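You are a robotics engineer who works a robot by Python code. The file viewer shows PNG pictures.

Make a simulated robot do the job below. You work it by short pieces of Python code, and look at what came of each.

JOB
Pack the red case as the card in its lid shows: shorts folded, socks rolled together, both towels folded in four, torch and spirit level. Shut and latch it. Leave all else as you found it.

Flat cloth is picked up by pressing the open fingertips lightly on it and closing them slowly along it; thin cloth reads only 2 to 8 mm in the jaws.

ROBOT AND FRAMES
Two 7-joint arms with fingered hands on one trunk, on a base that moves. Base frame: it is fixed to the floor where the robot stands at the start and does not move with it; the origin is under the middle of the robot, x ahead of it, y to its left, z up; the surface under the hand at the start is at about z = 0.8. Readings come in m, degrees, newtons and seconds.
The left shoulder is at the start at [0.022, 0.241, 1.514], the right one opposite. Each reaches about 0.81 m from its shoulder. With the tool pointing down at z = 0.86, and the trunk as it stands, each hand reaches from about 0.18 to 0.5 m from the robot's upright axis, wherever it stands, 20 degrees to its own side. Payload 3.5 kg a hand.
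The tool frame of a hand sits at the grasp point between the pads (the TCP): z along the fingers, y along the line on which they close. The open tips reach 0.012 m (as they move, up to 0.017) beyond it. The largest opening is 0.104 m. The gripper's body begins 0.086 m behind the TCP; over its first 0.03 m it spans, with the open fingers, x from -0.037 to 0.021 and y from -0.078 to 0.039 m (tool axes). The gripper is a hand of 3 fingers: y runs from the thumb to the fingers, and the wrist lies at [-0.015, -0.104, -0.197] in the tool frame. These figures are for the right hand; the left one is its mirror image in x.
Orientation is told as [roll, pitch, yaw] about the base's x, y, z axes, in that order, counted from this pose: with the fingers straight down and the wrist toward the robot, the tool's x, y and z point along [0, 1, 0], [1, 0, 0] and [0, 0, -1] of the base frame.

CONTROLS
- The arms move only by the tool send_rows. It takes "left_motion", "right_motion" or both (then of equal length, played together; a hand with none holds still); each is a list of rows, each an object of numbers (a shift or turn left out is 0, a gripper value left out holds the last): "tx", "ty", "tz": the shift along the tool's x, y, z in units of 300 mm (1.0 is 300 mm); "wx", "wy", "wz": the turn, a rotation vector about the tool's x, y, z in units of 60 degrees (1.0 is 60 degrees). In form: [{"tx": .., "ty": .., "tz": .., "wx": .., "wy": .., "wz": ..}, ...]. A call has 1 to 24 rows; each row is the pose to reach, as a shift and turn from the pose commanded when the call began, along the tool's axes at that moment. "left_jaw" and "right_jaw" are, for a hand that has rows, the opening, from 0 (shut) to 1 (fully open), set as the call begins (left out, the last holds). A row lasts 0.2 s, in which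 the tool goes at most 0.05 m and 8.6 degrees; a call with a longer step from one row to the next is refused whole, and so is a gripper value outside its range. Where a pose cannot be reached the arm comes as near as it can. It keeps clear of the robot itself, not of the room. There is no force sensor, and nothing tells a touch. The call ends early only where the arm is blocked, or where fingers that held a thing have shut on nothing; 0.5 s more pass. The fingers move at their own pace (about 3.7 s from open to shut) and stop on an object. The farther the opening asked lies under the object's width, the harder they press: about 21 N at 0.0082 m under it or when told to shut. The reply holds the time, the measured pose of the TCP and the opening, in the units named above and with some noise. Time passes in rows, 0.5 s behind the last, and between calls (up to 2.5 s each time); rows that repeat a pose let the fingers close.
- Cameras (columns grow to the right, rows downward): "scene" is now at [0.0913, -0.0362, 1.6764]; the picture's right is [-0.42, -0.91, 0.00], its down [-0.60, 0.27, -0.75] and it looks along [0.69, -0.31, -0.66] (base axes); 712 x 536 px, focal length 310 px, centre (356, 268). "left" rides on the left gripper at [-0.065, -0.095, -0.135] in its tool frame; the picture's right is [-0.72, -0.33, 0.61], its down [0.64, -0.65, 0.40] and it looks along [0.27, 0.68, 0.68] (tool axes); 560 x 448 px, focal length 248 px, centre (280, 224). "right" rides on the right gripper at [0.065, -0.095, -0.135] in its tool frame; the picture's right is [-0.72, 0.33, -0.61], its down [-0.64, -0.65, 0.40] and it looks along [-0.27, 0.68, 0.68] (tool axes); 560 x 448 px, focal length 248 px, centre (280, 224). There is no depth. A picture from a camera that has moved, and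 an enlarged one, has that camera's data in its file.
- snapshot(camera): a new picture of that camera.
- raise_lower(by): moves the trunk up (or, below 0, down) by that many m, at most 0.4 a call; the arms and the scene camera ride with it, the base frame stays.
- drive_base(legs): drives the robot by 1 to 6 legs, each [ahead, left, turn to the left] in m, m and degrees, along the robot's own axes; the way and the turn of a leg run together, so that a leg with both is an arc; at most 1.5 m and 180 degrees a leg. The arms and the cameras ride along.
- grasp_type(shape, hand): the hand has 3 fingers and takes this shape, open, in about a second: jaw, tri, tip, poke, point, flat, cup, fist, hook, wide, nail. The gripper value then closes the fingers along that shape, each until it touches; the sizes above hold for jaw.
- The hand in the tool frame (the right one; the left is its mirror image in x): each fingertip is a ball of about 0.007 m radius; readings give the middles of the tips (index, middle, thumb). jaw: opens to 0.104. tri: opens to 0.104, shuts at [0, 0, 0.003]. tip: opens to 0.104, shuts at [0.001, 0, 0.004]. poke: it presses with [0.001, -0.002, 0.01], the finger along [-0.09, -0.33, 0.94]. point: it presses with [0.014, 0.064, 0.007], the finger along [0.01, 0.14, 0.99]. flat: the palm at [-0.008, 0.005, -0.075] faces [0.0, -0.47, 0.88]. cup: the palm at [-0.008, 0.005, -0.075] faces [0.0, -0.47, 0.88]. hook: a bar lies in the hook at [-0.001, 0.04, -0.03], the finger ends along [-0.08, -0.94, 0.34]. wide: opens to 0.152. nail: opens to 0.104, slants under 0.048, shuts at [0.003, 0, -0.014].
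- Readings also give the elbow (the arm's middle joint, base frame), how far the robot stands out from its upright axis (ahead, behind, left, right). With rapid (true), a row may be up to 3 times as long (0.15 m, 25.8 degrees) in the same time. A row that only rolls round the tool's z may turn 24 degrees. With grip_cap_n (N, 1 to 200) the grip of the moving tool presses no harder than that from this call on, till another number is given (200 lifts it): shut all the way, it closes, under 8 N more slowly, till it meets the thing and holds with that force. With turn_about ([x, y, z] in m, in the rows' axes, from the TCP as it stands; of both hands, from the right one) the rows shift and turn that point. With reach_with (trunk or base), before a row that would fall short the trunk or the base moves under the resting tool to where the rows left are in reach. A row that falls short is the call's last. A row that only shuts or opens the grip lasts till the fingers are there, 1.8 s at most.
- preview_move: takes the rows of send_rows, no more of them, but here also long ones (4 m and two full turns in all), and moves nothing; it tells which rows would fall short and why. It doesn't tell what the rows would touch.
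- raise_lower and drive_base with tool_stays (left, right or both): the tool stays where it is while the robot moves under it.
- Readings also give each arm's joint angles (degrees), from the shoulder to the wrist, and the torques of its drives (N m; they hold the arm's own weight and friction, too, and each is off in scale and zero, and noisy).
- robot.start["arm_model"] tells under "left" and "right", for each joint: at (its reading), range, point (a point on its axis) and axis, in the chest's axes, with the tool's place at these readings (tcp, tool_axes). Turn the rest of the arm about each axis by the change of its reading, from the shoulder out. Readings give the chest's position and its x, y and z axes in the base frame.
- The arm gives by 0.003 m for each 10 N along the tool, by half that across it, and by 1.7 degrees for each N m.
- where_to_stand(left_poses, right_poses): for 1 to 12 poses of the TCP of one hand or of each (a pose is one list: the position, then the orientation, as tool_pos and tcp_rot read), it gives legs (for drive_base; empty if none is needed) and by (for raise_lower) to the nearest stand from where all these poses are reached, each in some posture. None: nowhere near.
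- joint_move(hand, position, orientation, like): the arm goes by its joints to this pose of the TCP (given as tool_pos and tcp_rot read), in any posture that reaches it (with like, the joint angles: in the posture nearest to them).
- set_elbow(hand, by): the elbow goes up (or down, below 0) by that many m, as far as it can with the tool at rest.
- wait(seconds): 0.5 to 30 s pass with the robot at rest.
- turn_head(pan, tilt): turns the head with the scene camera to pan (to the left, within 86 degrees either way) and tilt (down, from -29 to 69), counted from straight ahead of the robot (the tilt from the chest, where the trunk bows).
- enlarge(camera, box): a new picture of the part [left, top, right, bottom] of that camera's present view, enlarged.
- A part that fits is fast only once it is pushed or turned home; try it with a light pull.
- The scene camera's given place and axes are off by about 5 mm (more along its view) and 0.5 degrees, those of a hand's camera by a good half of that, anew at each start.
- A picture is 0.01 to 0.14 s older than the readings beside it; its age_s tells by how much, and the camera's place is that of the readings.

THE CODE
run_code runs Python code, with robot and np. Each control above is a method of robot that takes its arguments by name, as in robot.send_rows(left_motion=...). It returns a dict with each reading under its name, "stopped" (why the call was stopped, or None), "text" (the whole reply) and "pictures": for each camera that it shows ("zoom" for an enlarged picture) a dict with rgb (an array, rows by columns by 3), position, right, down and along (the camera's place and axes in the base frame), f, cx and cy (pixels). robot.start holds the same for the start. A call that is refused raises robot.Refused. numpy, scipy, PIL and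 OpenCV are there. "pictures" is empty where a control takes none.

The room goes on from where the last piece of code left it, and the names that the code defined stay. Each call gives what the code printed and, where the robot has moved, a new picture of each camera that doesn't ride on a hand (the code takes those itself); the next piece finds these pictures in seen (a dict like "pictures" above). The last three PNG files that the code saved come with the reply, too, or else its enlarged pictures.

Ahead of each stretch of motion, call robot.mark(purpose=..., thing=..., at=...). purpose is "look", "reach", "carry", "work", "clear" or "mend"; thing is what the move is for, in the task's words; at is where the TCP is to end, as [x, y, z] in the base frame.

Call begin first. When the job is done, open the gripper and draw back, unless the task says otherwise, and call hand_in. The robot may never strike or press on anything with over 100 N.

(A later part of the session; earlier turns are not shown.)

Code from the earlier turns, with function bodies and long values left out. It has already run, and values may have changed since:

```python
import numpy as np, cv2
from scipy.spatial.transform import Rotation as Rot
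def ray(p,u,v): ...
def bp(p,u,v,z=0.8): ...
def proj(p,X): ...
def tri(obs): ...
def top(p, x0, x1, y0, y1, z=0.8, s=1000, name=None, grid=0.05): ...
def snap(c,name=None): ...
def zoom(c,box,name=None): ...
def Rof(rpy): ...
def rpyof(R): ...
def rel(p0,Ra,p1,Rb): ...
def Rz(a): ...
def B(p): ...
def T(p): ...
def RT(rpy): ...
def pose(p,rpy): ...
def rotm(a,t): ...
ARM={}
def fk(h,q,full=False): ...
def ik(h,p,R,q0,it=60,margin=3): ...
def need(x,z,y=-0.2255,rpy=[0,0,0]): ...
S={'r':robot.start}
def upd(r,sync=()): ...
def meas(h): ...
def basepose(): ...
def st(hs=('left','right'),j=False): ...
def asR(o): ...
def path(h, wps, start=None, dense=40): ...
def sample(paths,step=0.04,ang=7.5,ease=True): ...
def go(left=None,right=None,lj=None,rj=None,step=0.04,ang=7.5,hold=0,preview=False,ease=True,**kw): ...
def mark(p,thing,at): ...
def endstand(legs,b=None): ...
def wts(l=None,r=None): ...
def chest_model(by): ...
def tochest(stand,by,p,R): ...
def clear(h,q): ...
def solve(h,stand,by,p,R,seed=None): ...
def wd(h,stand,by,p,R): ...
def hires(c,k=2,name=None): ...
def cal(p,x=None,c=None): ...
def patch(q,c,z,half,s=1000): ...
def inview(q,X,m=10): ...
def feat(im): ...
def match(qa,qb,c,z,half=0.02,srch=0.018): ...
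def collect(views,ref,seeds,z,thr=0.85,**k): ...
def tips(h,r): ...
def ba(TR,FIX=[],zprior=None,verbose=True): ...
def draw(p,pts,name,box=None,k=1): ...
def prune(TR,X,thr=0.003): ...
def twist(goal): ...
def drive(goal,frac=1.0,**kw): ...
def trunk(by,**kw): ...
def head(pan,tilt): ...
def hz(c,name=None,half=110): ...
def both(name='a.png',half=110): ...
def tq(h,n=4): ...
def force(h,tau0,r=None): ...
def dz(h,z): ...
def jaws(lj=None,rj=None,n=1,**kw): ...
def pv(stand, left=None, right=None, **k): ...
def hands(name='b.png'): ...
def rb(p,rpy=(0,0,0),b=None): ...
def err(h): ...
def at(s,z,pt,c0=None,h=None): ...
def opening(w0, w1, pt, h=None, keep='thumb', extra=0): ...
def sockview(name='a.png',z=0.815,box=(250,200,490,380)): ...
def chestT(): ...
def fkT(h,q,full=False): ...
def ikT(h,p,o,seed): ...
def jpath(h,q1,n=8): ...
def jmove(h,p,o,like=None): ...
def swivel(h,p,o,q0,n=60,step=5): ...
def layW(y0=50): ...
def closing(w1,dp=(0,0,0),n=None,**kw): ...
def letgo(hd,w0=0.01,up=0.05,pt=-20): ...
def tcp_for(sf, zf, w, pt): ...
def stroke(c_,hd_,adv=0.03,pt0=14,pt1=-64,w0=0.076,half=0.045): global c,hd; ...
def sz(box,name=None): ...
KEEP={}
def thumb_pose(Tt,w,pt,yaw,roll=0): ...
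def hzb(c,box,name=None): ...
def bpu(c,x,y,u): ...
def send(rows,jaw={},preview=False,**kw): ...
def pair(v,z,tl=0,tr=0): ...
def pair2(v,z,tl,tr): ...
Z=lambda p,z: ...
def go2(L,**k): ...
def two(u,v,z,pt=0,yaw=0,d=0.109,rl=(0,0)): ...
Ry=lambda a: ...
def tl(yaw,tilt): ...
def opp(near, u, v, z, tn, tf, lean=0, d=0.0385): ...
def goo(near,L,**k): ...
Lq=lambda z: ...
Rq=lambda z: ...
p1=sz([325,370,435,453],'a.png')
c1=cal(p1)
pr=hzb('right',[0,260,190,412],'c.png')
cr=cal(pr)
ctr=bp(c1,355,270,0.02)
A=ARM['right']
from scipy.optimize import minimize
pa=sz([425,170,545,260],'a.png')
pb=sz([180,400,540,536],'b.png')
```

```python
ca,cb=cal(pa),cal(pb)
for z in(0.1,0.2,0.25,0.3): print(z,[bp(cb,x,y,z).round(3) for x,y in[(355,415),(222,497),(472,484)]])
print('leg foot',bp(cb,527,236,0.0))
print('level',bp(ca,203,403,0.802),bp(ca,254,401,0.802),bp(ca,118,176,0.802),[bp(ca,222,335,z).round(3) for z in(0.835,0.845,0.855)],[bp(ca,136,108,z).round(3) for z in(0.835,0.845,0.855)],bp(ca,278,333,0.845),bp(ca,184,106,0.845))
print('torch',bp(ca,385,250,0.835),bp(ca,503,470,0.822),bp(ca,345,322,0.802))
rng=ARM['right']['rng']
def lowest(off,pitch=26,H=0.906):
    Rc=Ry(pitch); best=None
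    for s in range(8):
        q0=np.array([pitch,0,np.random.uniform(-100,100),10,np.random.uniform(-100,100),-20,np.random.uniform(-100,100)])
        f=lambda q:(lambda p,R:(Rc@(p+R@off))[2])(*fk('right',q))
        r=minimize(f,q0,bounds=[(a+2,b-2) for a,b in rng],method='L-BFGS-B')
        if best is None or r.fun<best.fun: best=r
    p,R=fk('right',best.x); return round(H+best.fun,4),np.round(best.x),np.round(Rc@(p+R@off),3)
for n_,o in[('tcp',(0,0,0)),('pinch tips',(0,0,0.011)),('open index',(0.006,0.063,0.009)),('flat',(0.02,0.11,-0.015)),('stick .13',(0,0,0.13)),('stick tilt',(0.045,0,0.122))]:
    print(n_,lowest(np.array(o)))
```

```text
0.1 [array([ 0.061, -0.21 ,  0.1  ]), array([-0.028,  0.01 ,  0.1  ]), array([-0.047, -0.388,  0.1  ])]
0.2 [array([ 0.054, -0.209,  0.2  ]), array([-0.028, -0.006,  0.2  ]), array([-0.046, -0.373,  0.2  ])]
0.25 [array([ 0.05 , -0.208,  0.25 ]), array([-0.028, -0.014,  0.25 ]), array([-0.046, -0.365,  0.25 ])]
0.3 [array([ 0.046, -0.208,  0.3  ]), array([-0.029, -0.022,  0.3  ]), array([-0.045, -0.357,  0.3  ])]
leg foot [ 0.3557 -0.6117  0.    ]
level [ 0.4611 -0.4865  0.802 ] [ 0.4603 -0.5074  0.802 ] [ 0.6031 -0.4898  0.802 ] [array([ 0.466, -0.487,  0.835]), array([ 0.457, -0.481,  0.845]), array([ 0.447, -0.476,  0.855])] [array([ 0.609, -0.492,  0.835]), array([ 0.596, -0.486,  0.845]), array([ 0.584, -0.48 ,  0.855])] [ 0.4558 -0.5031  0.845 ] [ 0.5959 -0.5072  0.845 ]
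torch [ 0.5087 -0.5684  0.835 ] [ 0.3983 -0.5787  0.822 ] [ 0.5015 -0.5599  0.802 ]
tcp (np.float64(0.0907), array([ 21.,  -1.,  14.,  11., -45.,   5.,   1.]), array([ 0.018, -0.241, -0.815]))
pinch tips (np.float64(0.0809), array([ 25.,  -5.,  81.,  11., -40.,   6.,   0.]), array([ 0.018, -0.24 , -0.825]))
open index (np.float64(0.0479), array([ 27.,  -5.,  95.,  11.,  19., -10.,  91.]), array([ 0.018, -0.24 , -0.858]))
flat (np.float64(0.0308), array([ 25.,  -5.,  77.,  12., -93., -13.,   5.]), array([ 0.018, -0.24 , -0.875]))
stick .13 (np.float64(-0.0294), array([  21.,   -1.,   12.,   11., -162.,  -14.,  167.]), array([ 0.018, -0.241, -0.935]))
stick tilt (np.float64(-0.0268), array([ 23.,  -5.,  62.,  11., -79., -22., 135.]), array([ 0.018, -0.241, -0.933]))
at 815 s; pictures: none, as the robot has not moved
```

```python
HP=np.array([[0.006,0.018,0.003,.008],[-0.011,0.018,0.004,.008],[0.008,0.042,-0.04,.012],[-0.014,0.042,-0.04,.012],[0.008,0.032,-0.08,.015],[-0.014,0.032,-0.08,.015],[0,-0.02,0.002,.008],[0,-0.045,-0.03,.012],[0,-0.045,-0.07,.018],[-0.005,0,-0.10,.03],[-0.008,-0.045,-0.125,.037],[-0.015,-0.104,-0.197,.058],[0.065,-0.095,-0.135,.022]])
Rxx=lambda a:Rot.from_euler('x',a,degrees=True).as_matrix()
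def tong(h,tip,psi,beta,gam,L,al):
    # base-relative; psi: hand yaw inward; stick leans inward by beta, forward by gam
    s=1 if h=='right' else -1
    d=np.array([s*np.sin(np.radians(al)),0,np.cos(np.radians(al))])
    R0_=Rof([0,0,0])@Rot.from_rotvec([0,-s*np.radians(al),0]).as_matrix()   # stick straight down
    R=Rxx(s*beta)@Ry(-gam)@Rz(s*psi)@R0_
    return np.array(tip)-R@d*L,R
def hp(h,p,R):
    P=HP.copy()
    if h=='left': P[:,0]*=-1
    return p+P[:,:3]@R.T,P[:,3]
def wdist(h,p,R,sx=0.184,sz_=0.897):
    s=1 if h=='right' else -1
    return np.linalg.norm(p+R@np.array([-0.015*s,-0.104,-0.197])-[sx,-0.2405*s,sz_])
print(tong('right',(0,0,0),0,0,0,1,18)[0],tong('left',(0,0,0),0,0,0,1,18)[0])
res=[]
for psi in(0,30,45,60,90):
  for beta in(5,10,15,20,25,30):
    for gam in(-20,-10,0,10):
      best=None
      for y0 in(-0.06,-0.04,-0.02,0):
        zs=[]
        for h,L,dy in(('right',0.105,-0.022),('left',0.125,0.018)):
            z=0.1
            while z>-0.02 and wdist(h,*tong(h,(0.30,y0+dy,z),psi,beta,gam,L,18))<0.582: z-=0.002
            zs.append(z)
        if best is None or max(zs)<best[0]: best=(max(zs),y0)
      z,y0=best
      a,ra=hp('right',*tong('right',(0.30,y0-0.022,z),psi,beta,gam,0.105,18)); b,rb_=hp('left',*tong('left',(0.30,y0+0.018,z),psi,beta,gam,0.125,18))
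      gap=(np.linalg.norm(a[:,None]-b[None],axis=2)-ra[:,None]-rb_[None]).min()
      P=np.vstack([a,b]); r_=np.r_[ra,rb_]; gb=(np.hypot(np.maximum(np.hypot(P[:,0],P[:,1])-0.24,0),np.maximum(P[:,2]-0.25,0))-r_).min()
      res.append((round(z,3),psi,beta,gam,y0,round(gap,3),round(gb,3)))
for r_ in sorted([r for r in res if r[5]>0.025 and r[6]>0.015])[:14]: print(r_)
```

```text
[0. 0. 1.] [ 0. -0.  1.]
(0.034, 0, 30, -20, -0.04, np.float64(0.061), np.float64(0.046))
(0.034, 30, 20, -20, -0.04, np.float64(0.038), np.float64(0.02))
(0.042, 30, 25, -20, -0.06, np.float64(0.061), np.float64(0.031))
(0.044, 45, 20, -20, -0.06, np.float64(0.03), np.float64(0.027))
(0.056, 30, 30, -20, -0.06, np.float64(0.084), np.float64(0.038))
(0.058, 45, 25, -20, -0.06, np.float64(0.054), np.float64(0.033))
(0.06, 60, 20, -20, -0.06, np.float64(0.028), np.float64(0.033))
(0.074, 45, 30, -20, -0.06, np.float64(0.078), np.float64(0.041))
(0.076, 60, 25, -20, -0.06, np.float64(0.053), np.float64(0.04))
(0.08, 90, 20, -10, -0.04, np.float64(0.044), np.float64(0.03))
(0.086, 60, 30, -10, -0.04, np.float64(0.085), np.float64(0.019))
(0.092, 90, 25, 0, 0, np.float64(0.069), np.float64(0.017))
(0.094, 60, 30, -20, -0.04, np.float64(0.077), np.float64(0.053))
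(0.098, 90, 20, -20, -0.02, np.float64(0.041), np.float64(0.081))
at 815 s; pictures: none, as the robot has not moved
```

```python
PC=np.array([0.166,0,0.906]); RC=Ry(26.5)
def armpts(h,q,L,al):
    s=1 if h=='right' else -1
    p,R,pts,_=fk(h,q,True); p=PC+RC@p; R=RC@R
    d=R@np.array([s*np.sin(np.radians(al)),0,np.cos(np.radians(al))])
    P,r_=hp(h,p,R); e=PC+RC@pts[3]; w=PC+RC@pts[5]
    P=np.vstack([P,w*0.75+e*0.25,w*0.5+e*0.5]); r_=np.r_[r_,0.05,0.05]
    return p+d*L,d,P,r_,p,R
def cost(x,al,xmin,full=False,bt=0.25,bmax=30):
    tr,dr,Pr,rr,pr_,Rr=armpts('right',x[:7],0.105,al); tl_,dl,Pl,rl,pl_,Rl=armpts('left',x[7:],0.125,al)
    gap=(np.linalg.norm(Pr[:,None]-Pl[None],axis=2)-rr[:,None]-rl[None]).min()
    P=np.vstack([Pr,Pl]); r_=np.r_[rr,rl]; gb=(np.hypot(np.maximum(np.hypot(P[:,0],P[:,1])-0.24,0),np.maximum(P[:,2]-bt,0))-r_).min()
    dv=tl_-tr
    pen=100*(dv[0]**2+(dv[1]-0.045)**2+dv[2]**2)*10+300*max(0,0.03-gap)**2+300*max(0,0.02-gb)**2+300*max(0,xmin-tr[0])**2
    pen+=3*sum(max(0,np.cos(np.radians(bmax))+d[2])**2 for d in(dr,dl))*10
    if full: return tr,tl_,dr,dl,gap,gb,(pr_,Rr),(pl_,Rl)
    return (tr[2]+tl_[2])/2+pen
bnd=[(a+4,b-4) for a,b in ARM['right']['rng']]+[(a+4,b-4) for a,b in ARM['left']['rng']]
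bnd[3]=(20,140); bnd[10]=(20,140)
np.random.seed(0); SOL={}
for al in(0,18,30):
    best=None
    for s in range(8):
        g=lambda:[35,-15,np.random.uniform(-90,90),22,np.random.uniform(-90,90),np.random.uniform(-20,20),np.random.uniform(-90,90)]
        r=minimize(cost,np.array(g()+g()),args=(al,0.28),bounds=bnd,method='L-BFGS-B',options={'maxiter':150,'eps':1e-4})
        if best is None or r.fun<best.fun: best=r
    f=cost(best.x,al,0.28,True); SOL[al]=(best.x,f)
    print(al,round(best.fun,4),np.round(best.x),[np.round(a,3) for a in f[:6]],'\n  R',f[6][0].round(3),np.round(rpyof(f[6][1])),' L',f[7][0].round(3),np.round(rpyof(f[7][1])))
```

```text
0 0.0197 [ 23. -10.   1.  20.  23.   6. -11.  27.  -8. -42.  20. -25.   8.  27.] [array([ 0.28 , -0.061,  0.02 ]), array([ 0.28 , -0.016,  0.02 ]), array([-0.236,  0.275, -0.932]), array([-0.156, -0.084, -0.984]), np.float64(0.037), np.float64(0.02)] 
  R [ 0.305 -0.089  0.118] [ 13.  17. -11.]  L [ 0.299 -0.005  0.143] [-10.   3. -43.]
18 0.0241 [ 25. -15.  30.  22. -19.   2.  -5.  25. -11. -17.  23.  25.   2. -31.] [array([ 0.281, -0.058,  0.024]), array([ 0.281, -0.013,  0.024]), array([-0.241,  0.443, -0.863]), array([-0.314, -0.346, -0.884]), np.float64(0.03), np.float64(0.019)] 
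  R [ 0.306 -0.105  0.114] [ 7. 18. -5.]  L [0.32  0.03  0.134] [ -8.  10. -23.]
30 0.0339 [ 30. -17.  34.  20. -35.   3. -22.  29. -14. -10.  20.  -4.   3. -24.] [array([ 0.316, -0.059,  0.033]), array([ 0.316, -0.013,  0.033]), array([-0.347,  0.361, -0.866]), array([-0.367, -0.344, -0.865]), np.float64(0.029), np.float64(0.019)] 
  R [ 0.353 -0.097  0.124] [-3. 13. 20.]  L [0.362 0.03  0.141] [  0.   7. -35.]
at 815 s; pictures: none, as the robot has not moved
```

```python
AL=15
HR=tl(-90,-(90-AL)); HL=tl(90,-(90-AL))
print(go(right=[((0.31,-0.42,0.92),tl(-60,-40)),((0.335,-0.58,0.855),HR),((0.41,-0.578,0.823),HR),((0.38,-0.578,0.93),HR)],preview=True))
for stn in[(-0.13,-0.66,0),(-0.13,-0.75,0),(-0.13,-0.55,-15)]:
    print(stn,pv(stn,left=[((0.36,-0.44,0.93),tl(55,-45)),((0.40,-0.497,0.85),HL),((0.478,-0.497,0.824),HL),((0.44,-0.497,0.93),HL)])[:500])
print(KEEP.keys())
from PIL import Image
Image.fromarray(KEEP['tools_a']['rgb']).save('a.png')
```

```text
every row is in reach
(-0.13, -0.66, 0) every row is in reach
(-0.13, -0.75, 0) every row is in reach
(-0.13, -0.55, -15) left hand would fall short: row 20, 21 (row 20: the arm would meet the robot's body; short by 0.028 m and 0.0 degrees; another posture of the arm reaches the last pose; with reach_with the robot looks for a place from which the rows are in reach)
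dict_keys(['tools_a', 'latchL_a', 'latchR_a', 'card', 'right_a', 'teal_a'])
at 815 s; pictures: scene, a.png
```

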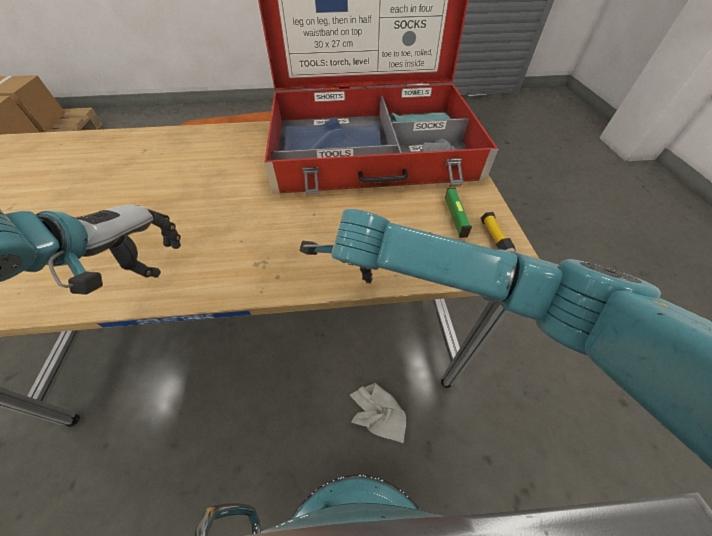

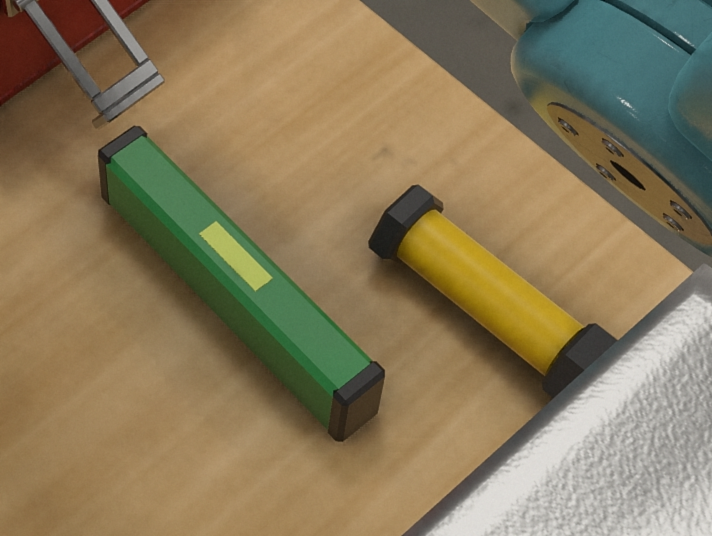

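```python
mark('mend','torch, to fetch the fallen white towel',(0.41,-0.578,0.823))
ok=go(right=[((0.31,-0.42,0.92),tl(-60,-40)),((0.335,-0.58,0.85),HR)],rj=0.066,step=0.035)
st(('right',),j=True)
pa=sz([435,180,545,263],'a.png'); pr=hzb('right',[150,100,430,324],'b.png')
```

```text
right T [ 0.3342 -0.5794  0.8491] rpy [ 75.   0. -90.] err mm [-0.8  0.6 -0.9] w 0.0647
   q [2.6, 31.6, -22.4, 99.5, -53.1, -60.6, 172.4] tq [7.21, 5.69, 3.5, 5.76, -0.62, -0.12, -0.03] elbow [-0.1153 -0.5715  0.946 ]
t 818.3 base [-0.1812 -0.1808 -0.9   ] chest z 1.2123
at 818 s; pictures: scene, a.png, b.png
```

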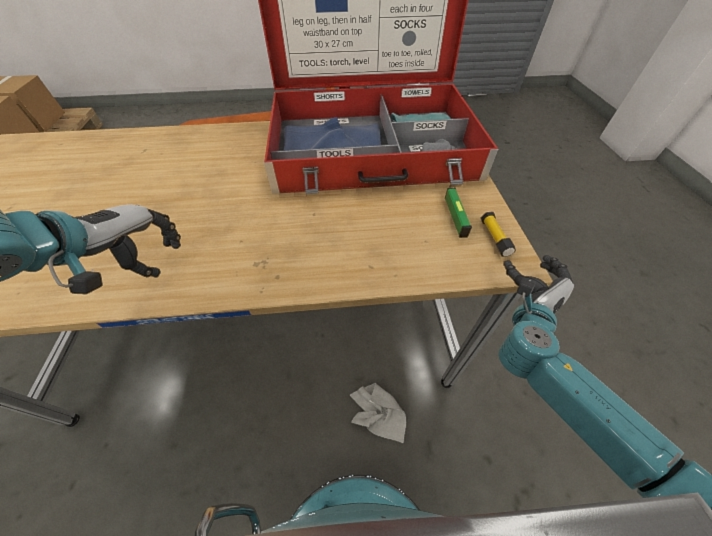

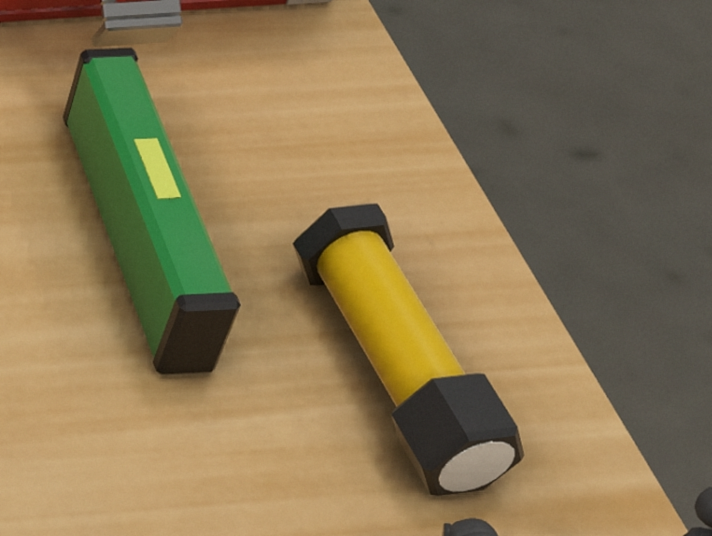

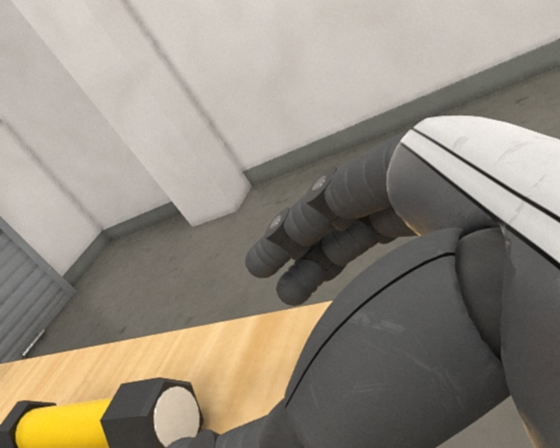

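```python
pr=hzb('right',[120,250,280,378],'b.png'); pr2=hzb('right',[0,240,240,432],'c.png')
```

```text
at 818 s; pictures: b.png, c.png
```

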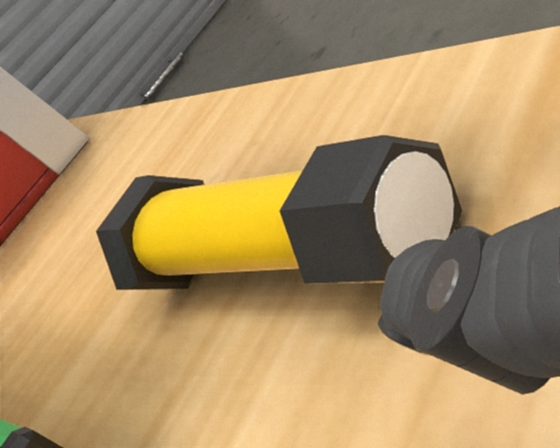

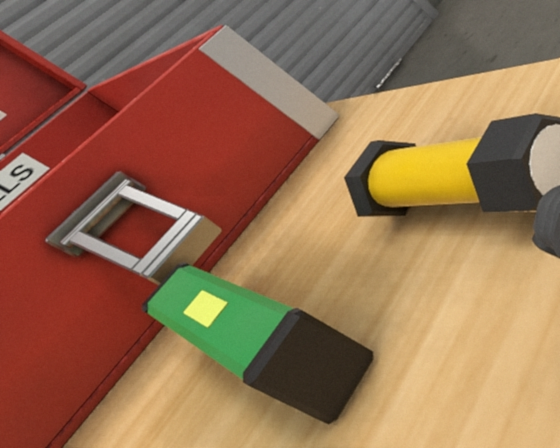

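```python
ca,cr,cr2=cal(pa),cal(pr),cal(pr2)
print('lens',tri([(ca,477,467),(cr,413,206)]))
print('head top-left rear',tri([(ca,434,378),(cr,283,209)]),'head top-right rear',tri([(ca,484,374),(cr,316,147)]))
print('tail top-left far',tri([(ca,330,208),(cr,97,233)]),'tail top-right far',tri([(ca,378,204),(cr,137,177)]))
print('level near top L',tri([(ca,178,304),(cr2,249,383)]),'R',tri([(ca,238,301),(cr2,302,313)]))
print('level near bot L',tri([(ca,157,372),(cr2,333,421)]),'R',tri([(ca,212,371),(cr2,373,355)]))
print('level far top L',tri([(ca,82,51),(cr2,146,305)]),'R',tri([(ca,136,50),(cr2,185,265)]))
```

```text
lens (array([ 0.3917, -0.5748,  0.8184]), [array([-0.3,  0.1]), array([-0. , -0.4])])
head top-left rear (array([ 0.4237, -0.5673,  0.8302]), [array([-0.8,  0.4]), array([ 0. , -1.2])]) head top-right rear (array([ 0.422 , -0.5839,  0.8324]), [array([-0.8,  0.3]), array([ 0.1, -1.1])])
tail top-left far (array([ 0.5129, -0.5611,  0.8304]), [array([-1.4,  0.8]), array([ 0.1, -1.9])]) tail top-right far (array([ 0.5133, -0.5802,  0.8308]), [array([-0.6,  0.3]), array([ 0.1, -0.7])])
level near top L (array([ 0.466 , -0.4874,  0.8324]), [array([-0.5,  0.5]), array([-0.1, -0.8])]) R (array([ 0.4655, -0.5092,  0.8319]), [array([-1.7,  1.6]), array([-0.3, -2.5])])
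level near bot L (array([ 0.4638, -0.4879,  0.7994]), [array([ 0.1, -0.1]), array([0. , 0.1])]) R (array([ 0.4617, -0.5081,  0.8003]), [array([ 0.2, -0.2]), array([0.1, 0.3])])
level far top L (array([ 0.6144, -0.4935,  0.8311]), [array([ 0.3, -0.2]), array([-0. ,  0.3])]) R (array([ 0.6113, -0.5139,  0.8314]), [array([-2.4,  1.9]), array([ 0.1, -2.5])])
at 818 s; pictures: none, as the robot has not moved
```

```python
HR2=Rz(2)@HR
W=[((0.368,-0.5765,0.828),HR2),((0.404,-0.5746,0.825),HR2)]
t=go(right=W+[((0.39,-0.575,0.90),HR2)],preview=True); print(t)
if 'every row' in t:
    ok=go(right=W,step=0.015); st(('right',),j=True)
    pr=hzb('right',[120,140,380,348],'c.png')
    if ok:
        ok=jaws(rj=0.0,n=9,grip_cap_n=200); st(('right',))
        ok=ok and go(right=[((0.40,-0.575,0.87),HR2)],step=0.015); st(('right',))
    pa=sz([455,180,585,278],'a.png'); pr=hzb('right',[120,140,380,348],'b.png')
```

```text
every row is in reach
right T [ 0.4035 -0.5739  0.8251] rpy [ 75.1  -0.1 -88. ] err mm [-0.5  0.7  0.1] w 0.0647
   q [12.3, 15.9, -10.9, 80.3, -63.6, -42.5, 168.4] tq [9.51, 3.75, 2.27, 6.34, -0.5, 0.01, 0.01] elbow [-0.066 -0.501  0.923]
t 820.1 base [-0.1812 -0.1808 -0.9   ] chest z 1.2128
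right T [ 0.4032 -0.5737  0.8254] rpy [ 75.1  -0.1 -88.1] err mm [-0.8  0.9  0.4] w 0.0214
t 824.0 base [-0.1812 -0.1808 -0.9   ] chest z 1.2128
right T [ 0.3994 -0.5739  0.8697] rpy [ 75.   -0.1 -88.1] err mm [-0.6  1.1 -0.3] w 0.0208
t 825.4 base [-0.1812 -0.1808 -0.9   ] chest z 1.2125
at 825 s; pictures: scene, c.png, a.png, b.png
```

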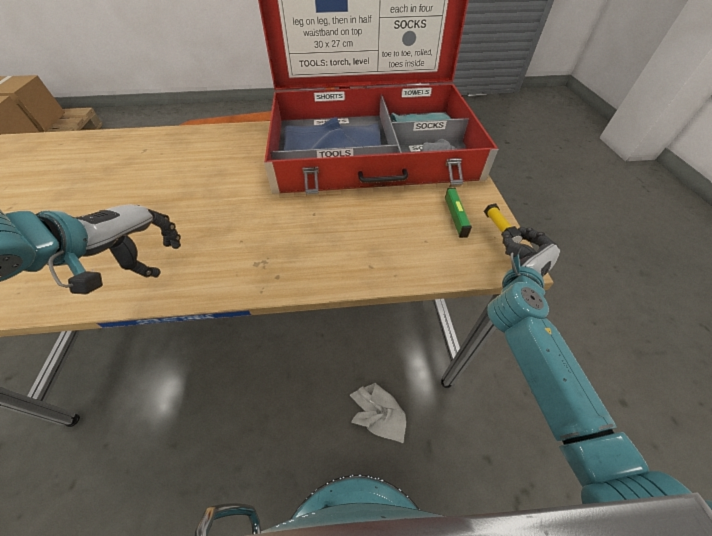

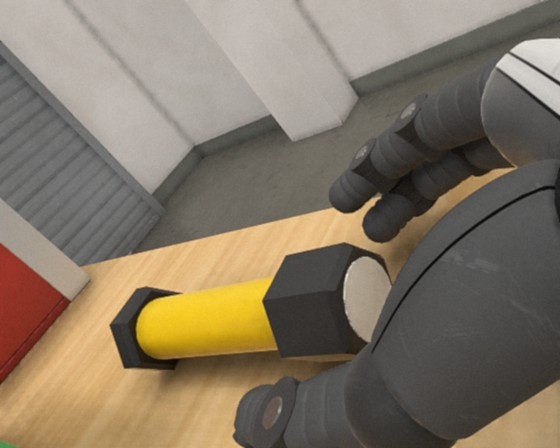

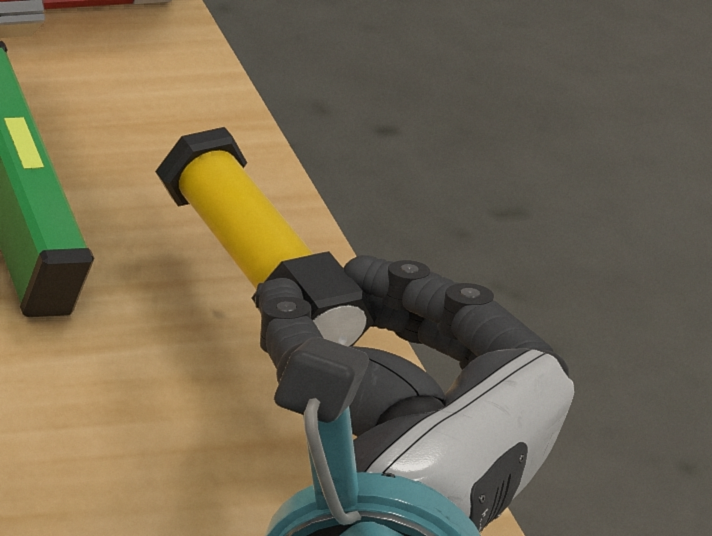

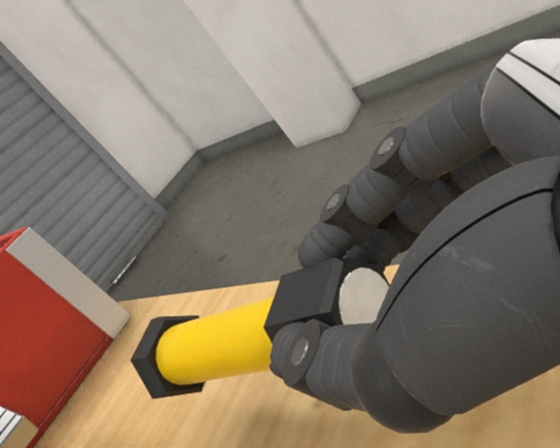

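```python
print(S['r']['right_fingertips']); print(tips('right',S['r']))
pa=sz([495,215,555,260],'a.png'); pr=hzb('right',[230,240,320,340],'b.png'); pr2=hzb('right',[160,240,320,368],'c.png')
```

```text
[[0.0057, 0.012, 0.0029], [-0.0107, 0.021, 0.0038], [-0.0014, -0.0214, 0.0032]]
[[ 0.4041 -0.5858  0.8745]
 [ 0.401  -0.5949  0.8584]
 [ 0.4014 -0.5524  0.8675]]
at 825 s; pictures: a.png, b.png, c.png
```

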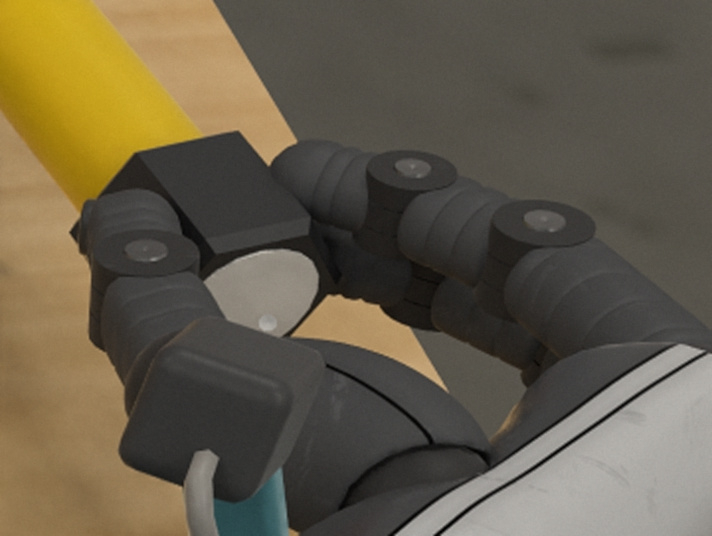

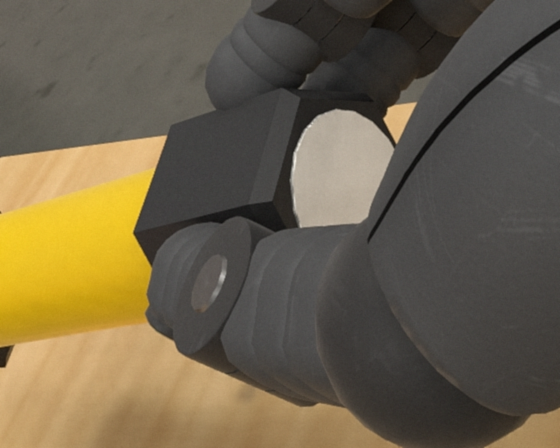

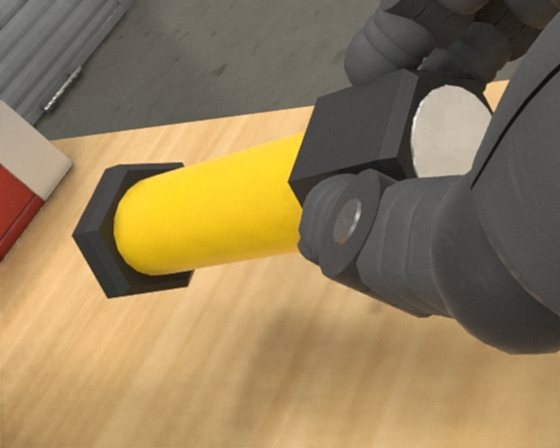

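```python
r=robot.wait(seconds=6); upd(r); print(S['r']['right_fingertips'],S['r']['right_width'])
pr3=hzb('right',[160,240,320,368],'c.png')
d=np.abs(pr3['rgb'].astype(int)-pr2['rgb'].astype(int)).sum(2); Image.fromarray(np.clip(d*2,0,255).astype('uint8')).save('b.png')
```

```text
[[0.0071, 0.0122, 0.004], [-0.0108, 0.0201, 0.0042], [0.0004, -0.02, 0.0033]] 0.0204
at 831 s; pictures: scene, c.png, b.png
```

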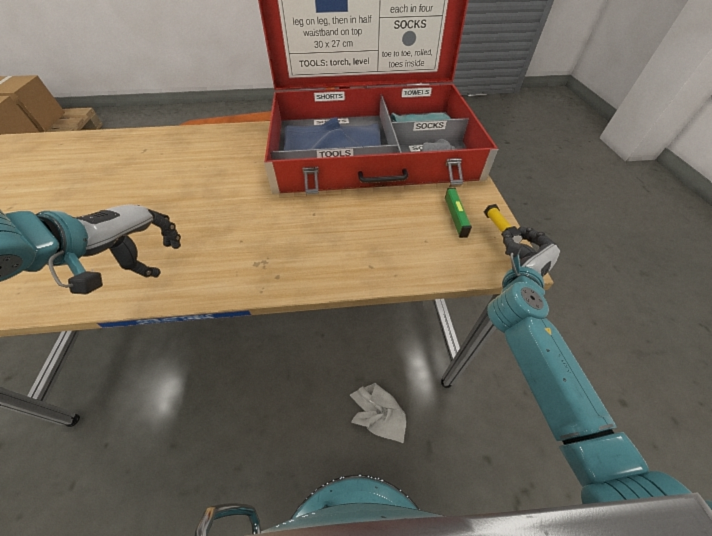

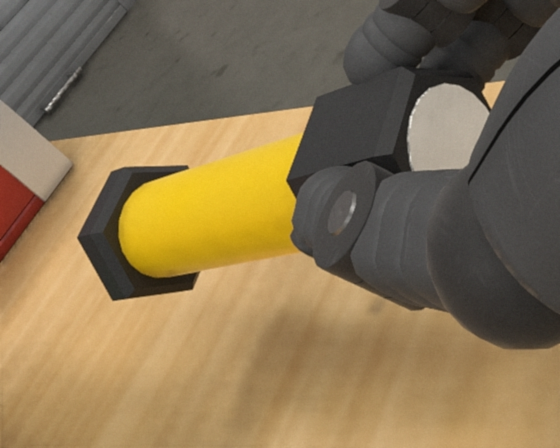

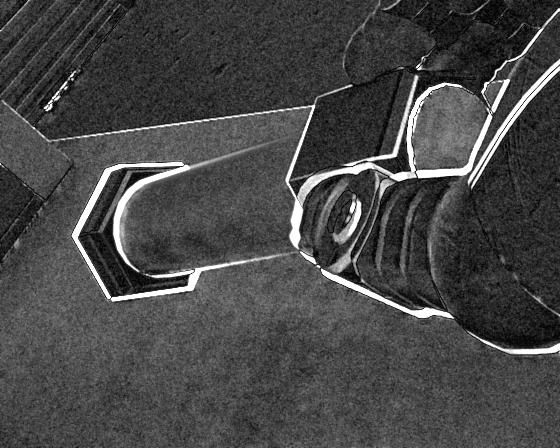

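```python
W=[((0.39,-0.55,0.95),HR2),((0.40,-0.35,0.97),Rz(-35)@Rof([-10,-25,0])),((0.42,-0.17,0.93),[-15,0,0])]
t=go(right=W,preview=True); print(t)
if 'every row' in t:
    mark('mend','torch',(0.42,-0.17,0.912))
    ok=go(right=W,step=0.035,grip_cap_n=14); st(('right',),j=True); print(S['r']['right_fingertips'])
    pa=sz([290,180,400,263],'a.png'); pr=hzb('right',[130,230,330,390],'b.png'); pl=snap('left','c.png')
```

```text
every row is in reach
right T [ 0.42   -0.1695  0.9297] rpy [-15.   -0.1   0.2] err mm [-0.   0.5 -0.3] w 0.0223
   q [69.9, -8.8, -62.3, 60.5, 12.1, -90.0, 48.6] tq [18.41, -4.01, 5.11, 5.11, -0.51, 0.22, 0.06] elbow [ 0.148  -0.3554  1.089 ]
t 836.0 base [-0.1812 -0.1808 -0.9   ] chest z 1.2134
[[0.0067, 0.0121, 0.0033], [-0.0108, 0.0196, 0.0033], [0.0007, -0.0209, 0.0033]]
at 836 s; pictures: scene, a.png, b.png, c.png
```

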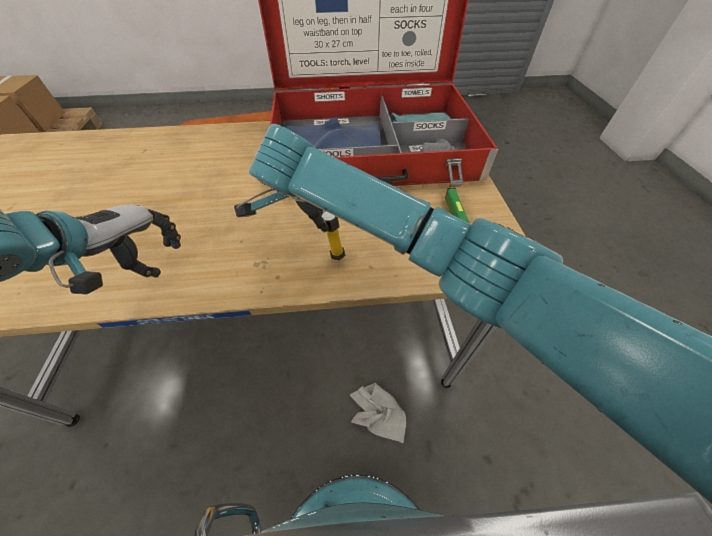

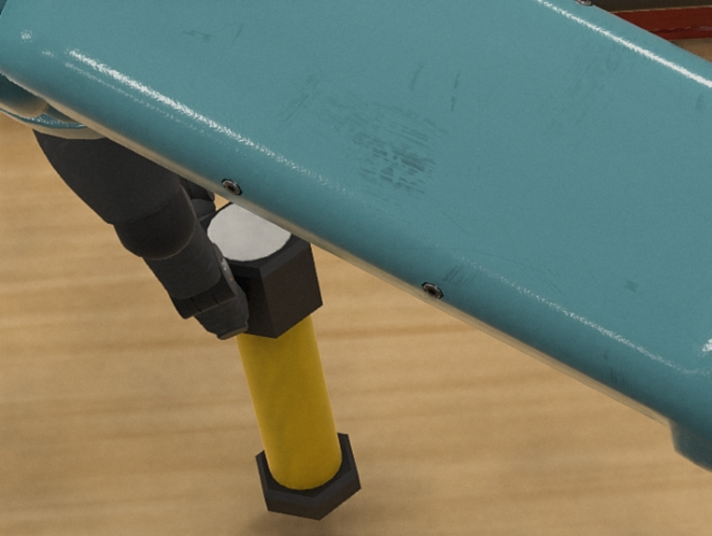

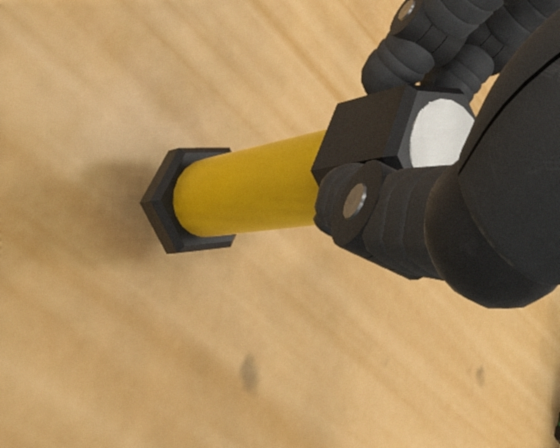

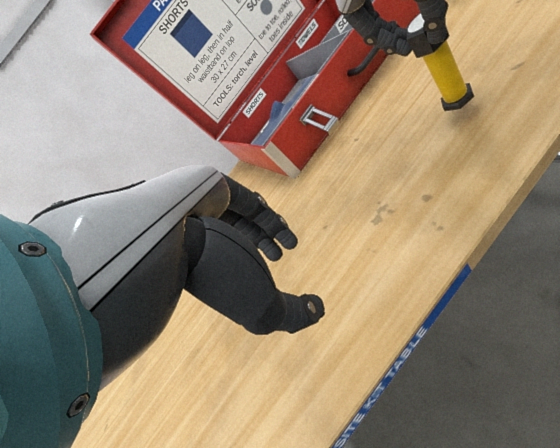

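```python
import cv2
pl=hzb('left',[380,0,520,112],'c.png')
def plane(c,a,b):
    o,d1=ray(c,*a); _,d2=ray(c,*b); n_=np.cross(d1,d2); return o,n_/np.linalg.norm(n_)
def yedges(p,trim=0.22):
    hsv=cv2.cvtColor(p['rgb'],cv2.COLOR_RGB2HSV); m=((hsv[...,1]>195)&(hsv[...,0]>18)&(hsv[...,0]<35)&(hsv[...,2]>70)).astype('uint8')
    m=cv2.morphologyEx(m,cv2.MORPH_OPEN,np.ones((3,3))); n_,lab,stt,_=cv2.connectedComponentsWithStats(m); k=1+np.argmax(stt[1:,4]); m=(lab==k)
    ys,xs=np.nonzero(m); P=np.c_[xs,ys].astype(float); c=P.mean(0); u_,s_,vt=np.linalg.svd(P-c,full_matrices=False); a,b=vt
    t=(P-c)@a; w=(P-c)@b; lo,hi=np.quantile(t,[trim,1-trim]); E=[[],[]]
    for t0 in np.arange(lo,hi,2):
        s=np.abs(t-t0)<1; E[0].append((t0,w[s].min())); E[1].append((t0,w[s].max()))
    out=[]
    for e in E:
        e=np.array(e); f=np.polyfit(e[:,0],e[:,1],1); out.append([c+a*x+b*np.polyval(f,x) for x in(lo,hi)])
    return out
def axis(ps):
    N=[];O=[]
    for p in ps:
        c=cal(p); E=yedges(p); (o,n1),(o,n2)=plane(c,*E[0]),plane(c,*E[1]); n_=n1+n2; N.append(n_/np.linalg.norm(n_)); O.append(o)
    N=np.array(N); d=np.linalg.svd(N)[2][-1]; return d*np.sign(-d[2]),N,np.array(O)
d,N_,O_=axis([pa,pr,pl]); print(d,N_@d)
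for z in(0.82,0.93):
    xy=np.linalg.lstsq(N_[:,:2],(N_*O_).sum(1)-N_[:,2]*z,rcond=None)[0]; print(z,xy)
ca,cr,cl=cal(pa),cal(pr),cal(pl)
print(tri([(ca,268,511),(cr,169,253)]))
```

```text
[ 0.0099 -0.1041 -0.9945] [ 0.0002 -0.0074  0.0073]
0.82 [ 0.4195 -0.1924]
0.93 [ 0.4184 -0.1809]
(array([ 0.3918, -0.1801,  0.8441]), [array([  5.8, -10. ]), array([-13.9,   3.6])])
at 836 s; pictures: c.png
```

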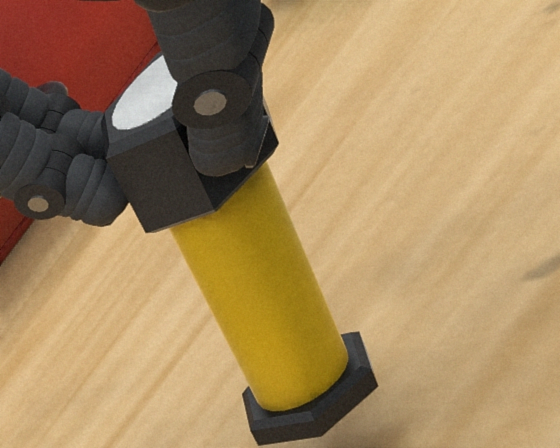

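```python
ok=go(right=[((0.42,-0.17,0.918),[-9,0.5,0]),((0.42,-0.17,0.9105),[-9,0.5,0])],step=0.006)
st(('right',)); pl=hzb('left',[380,20,520,132],'c.png')
```

```text
right T [ 0.4204 -0.1695  0.9109] rpy [-8.7  0.4 -0.2] err mm [0.4 0.5 0.4] w 0.0223
t 837.4 base [-0.1812 -0.1808 -0.9   ] chest z 1.2132
at 837 s; pictures: scene, c.png
```

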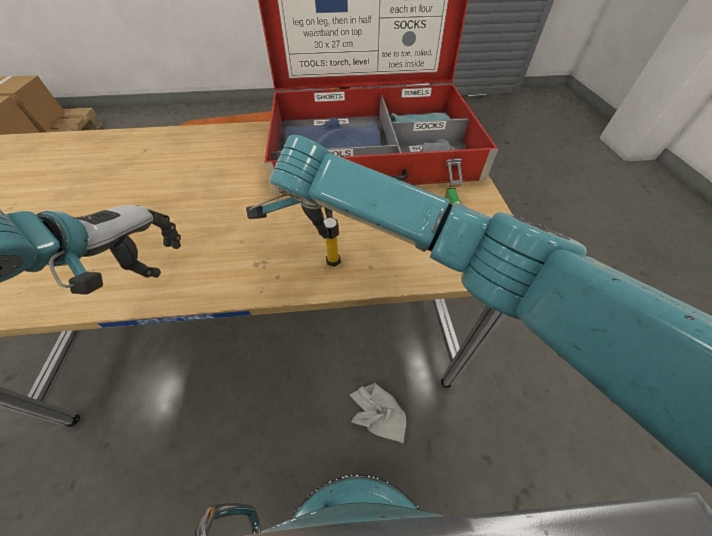

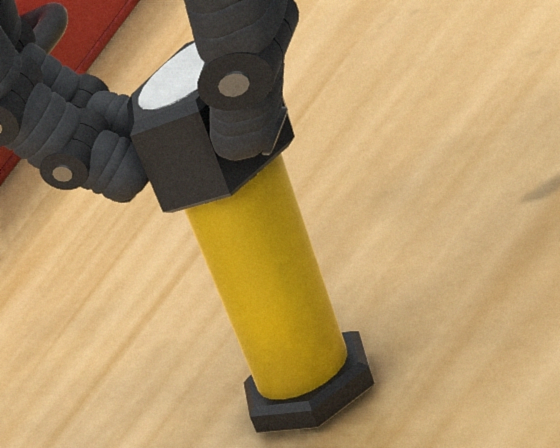

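```python
ok=go(right=[((0.42,-0.17,0.9095),[-9,0.5,0])],rj=0.062,hold=7)
ok=ok and go(right=[((0.42,-0.168,0.975),[-9,0,0])],step=0.03)
HR3=Rz(-2.2)@HR
WR=[((0.385,-0.38,0.94),tl(-55,-40)),((0.405,-0.496,0.85),HR3)]
t=go(right=WR+[((0.478,-0.4985,0.8235),HR3)],preview=True); print(t)
if 'every row' in t:
    mark('mend','spirit level, to fetch the fallen white towel',(0.478,-0.4985,0.8235))
    ok=go(right=WR,left=[((0.36,0.0,0.98),[0,-5,-25]),((0.40,-0.12,0.985),[0,0,-30])],lj=0.062,rj=0.05,step=0.035)
    st(j=True)
    pa=sz([300,200,380,280],'a.png'); pr=hzb('right',[120,200,340,376],'b.png'); pl=hzb('left',[250,230,450,390],'c.png')
```

```text
right hand would fall short: row 19 (row 19: joint 7 at its end (1 is at the shoulder); short by 0.007 m and 0.0 degrees; another posture of the arm reaches the last pose; with reach_with the robot looks for a place from which the rows are in reach)
at 840 s; pictures: scene
```

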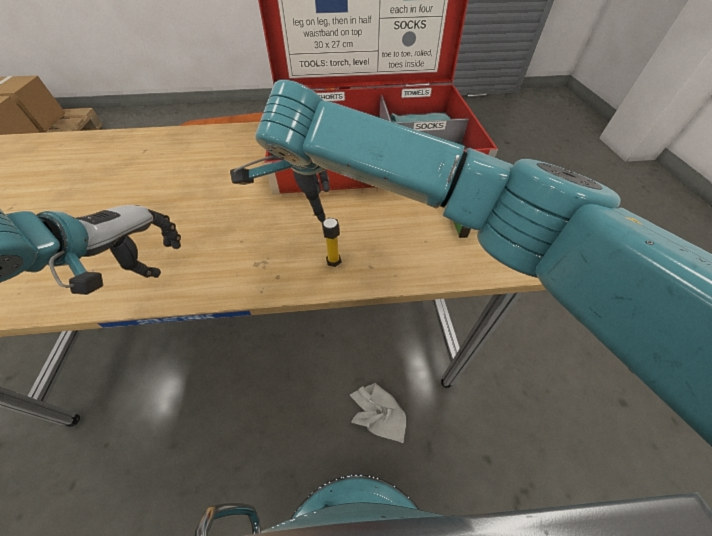

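```python
for al,yw in((15,-2.2),(12,-2.2),(20,-2.2),(25,-2.2),(15,5),(15,-8)):
    H_=Rz(yw)@tl(-90,-(90-al))
    print(al,yw,go(right=[((0.36,-0.40,0.93),tl(-55,-45)),((0.39,-0.496,0.85),H_),((0.478,-0.4985,0.8235),H_)],preview=True)[:200])
```

```text
15 -2.2 right hand would fall short: row 20 (row 20: joint 7 at its end (1 is at the shoulder); short by 0.007 m and 0.0 degrees; another posture of the arm reaches the last pose; with reach_with the robot lo
12 -2.2 right hand would fall short: row 19, 20 (row 19: joint 7 at its end (1 is at the shoulder); short by 0.02 m and 0.0 degrees; another posture of the arm reaches the last pose; with reach_with the robot
20 -2.2 every row is in reach
25 -2.2 every row is in reach
15 5 every row is in reach
15 -8 right hand would fall short: row 20 (row 20: joint 7 at its end (1 is at the shoulder); short by 0.021 m and 0.0 degrees; another posture of the arm reaches the last pose; with reach_with the robot lo
at 840 s; pictures: scene
```

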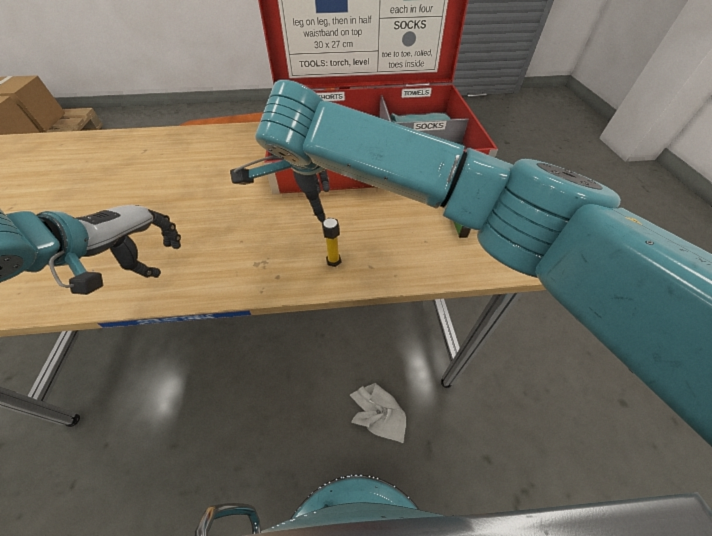

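```python
HR3=Rz(-1)@tl(-90,-72)
WR=[((0.36,-0.40,0.93),tl(-55,-45)),((0.41,-0.497,0.85),HR3)]
t=go(right=WR+[((0.478,-0.4985,0.8235),HR3)],preview=True); print(t)
if 'every row' in t:
    mark('mend','spirit level, to fetch the fallen white towel',(0.478,-0.4985,0.8235))
    ok=go(right=WR,left=[((0.35,0.02,0.98),[0,-5,-25]),((0.41,-0.15,0.975),[0,0,-30])],lj=0.062,rj=0.05,step=0.035)
    st(j=True)
    pa=sz([300,200,380,280],'a.png'); pr=hzb('right',[100,200,320,376],'b.png'); pl=hzb('left',[250,230,450,390],'c.png')
```

```text
every row is in reach
left T [ 0.4102 -0.1502  0.9757] rpy [ -0.1  -0.1 -30. ] err mm [ 0.2 -0.2  0.7] w 0.0598
   q [82.1, 22.6, -75.2, 85.6, 55.7, -66.0, 34.1] tq [13.38, 0.43, 5.75, 1.69, -0.29, 0.59, 0.05] elbow [0.1689 0.1448 1.143 ]
right T [ 0.4095 -0.4968  0.8498] rpy [ 72.1   0.  -91.1] err mm [-0.5  0.2 -0.2] w 0.0496
   q [26.6, 26.3, -45.3, 86.0, -44.6, -75.0, 172.5] tq [11.13, 3.53, 3.7, 4.99, -0.67, -0.06, 0.0] elbow [-0.0088 -0.5404  0.954 ]
t 844.0 base [-0.1812 -0.1808 -0.9   ] chest z 1.2126
at 844 s; pictures: scene, a.png, b.png, c.png
```

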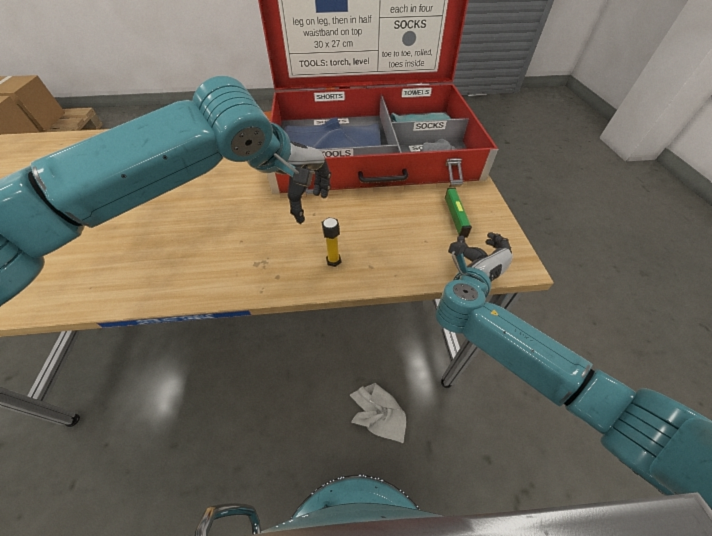

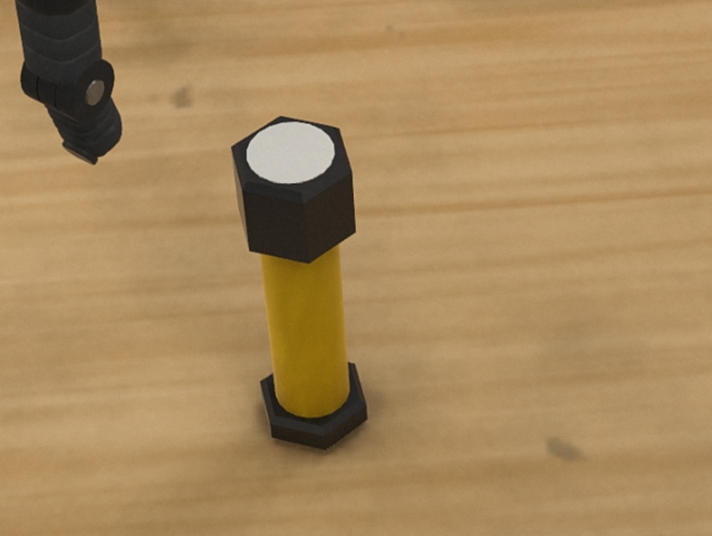

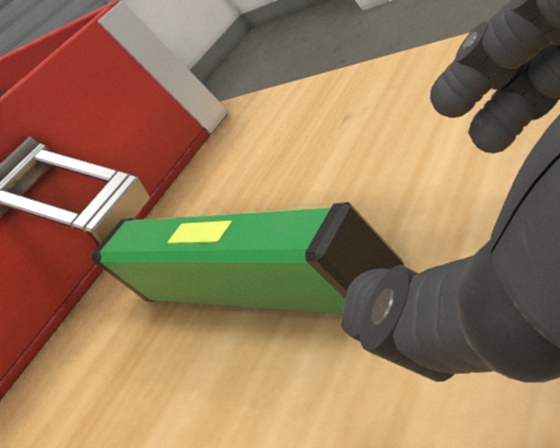

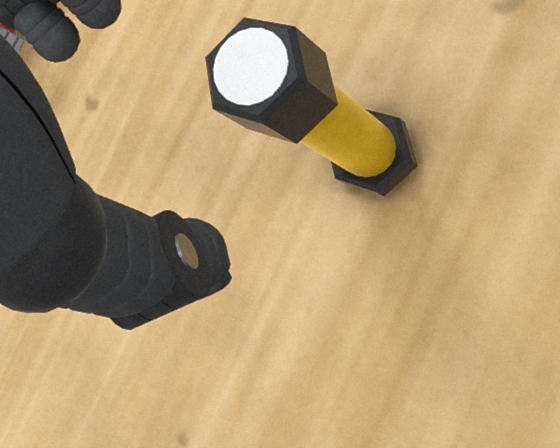

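```python
ca,cl,cr=cal(pa),cal(pl),cal(pr)
X,res_=tri([(ca,290,152),(cl,251,66)]); print(X,res_)
zt=X[2]
V=[bp(cl,x,y,zt-0.001) for x,y in[(244,18),(296,27),(303,77),(266,116),(213,109),(206,58)]]; V=np.array(V); print(V.round(4),V.mean(0))
print([round(np.degrees(np.arctan2(*(v-V.mean(0))[[1,0]])),1) for v in V],[round(np.linalg.norm(v-V.mean(0)),4) for v in V])
V2=np.array([bp(ca,x,y,zt-0.001) for x,y in[(281,117),(339,127),(351,170),(303,200),(243,189),(232,147)]]); print(V2.mean(0),[round(np.degrees(np.arctan2(*(v-V2.mean(0))[[1,0]])),1) for v in V2])
print('level',bp(cr,312,258,0.834),bp(cr,345,205,0.834),bp(cr,95,257,0.834),bp(cr,128,220,0.834),bp(cr,150,301,0.802))
```

```text
[ 0.4163 -0.1816  0.9209] [array([-0.5,  0.3]), array([-0. , -0.5])]
[[ 0.4273 -0.1956  0.9199]
 [ 0.4086 -0.1985  0.9199]
 [ 0.3992 -0.1846  0.9199]
 [ 0.4045 -0.1691  0.9199]
 [ 0.4224 -0.1639  0.9199]
 [ 0.4338 -0.1782  0.9199]] [ 0.416  -0.1816  0.9199]
[np.float64(-50.8), np.float64(-113.6), np.float64(-170.1), np.float64(132.5), np.float64(70.0), np.float64(10.9)] [np.float64(0.018), np.float64(0.0184), np.float64(0.0171), np.float64(0.017), np.float64(0.0189), np.float64(0.0181)]
[ 0.415  -0.1821  0.9199] [np.float64(7.8), np.float64(-50.8), np.float64(-111.3), np.float64(-171.6), np.float64(128.6), np.float64(70.2)]
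level [ 0.465  -0.4881  0.834 ] [ 0.463  -0.5083  0.834 ] [ 0.6071 -0.4928  0.834 ] [ 0.6046 -0.5123  0.834 ] [ 0.6033 -0.4913  0.802 ]
at 844 s; pictures: none, as the robot has not moved
```

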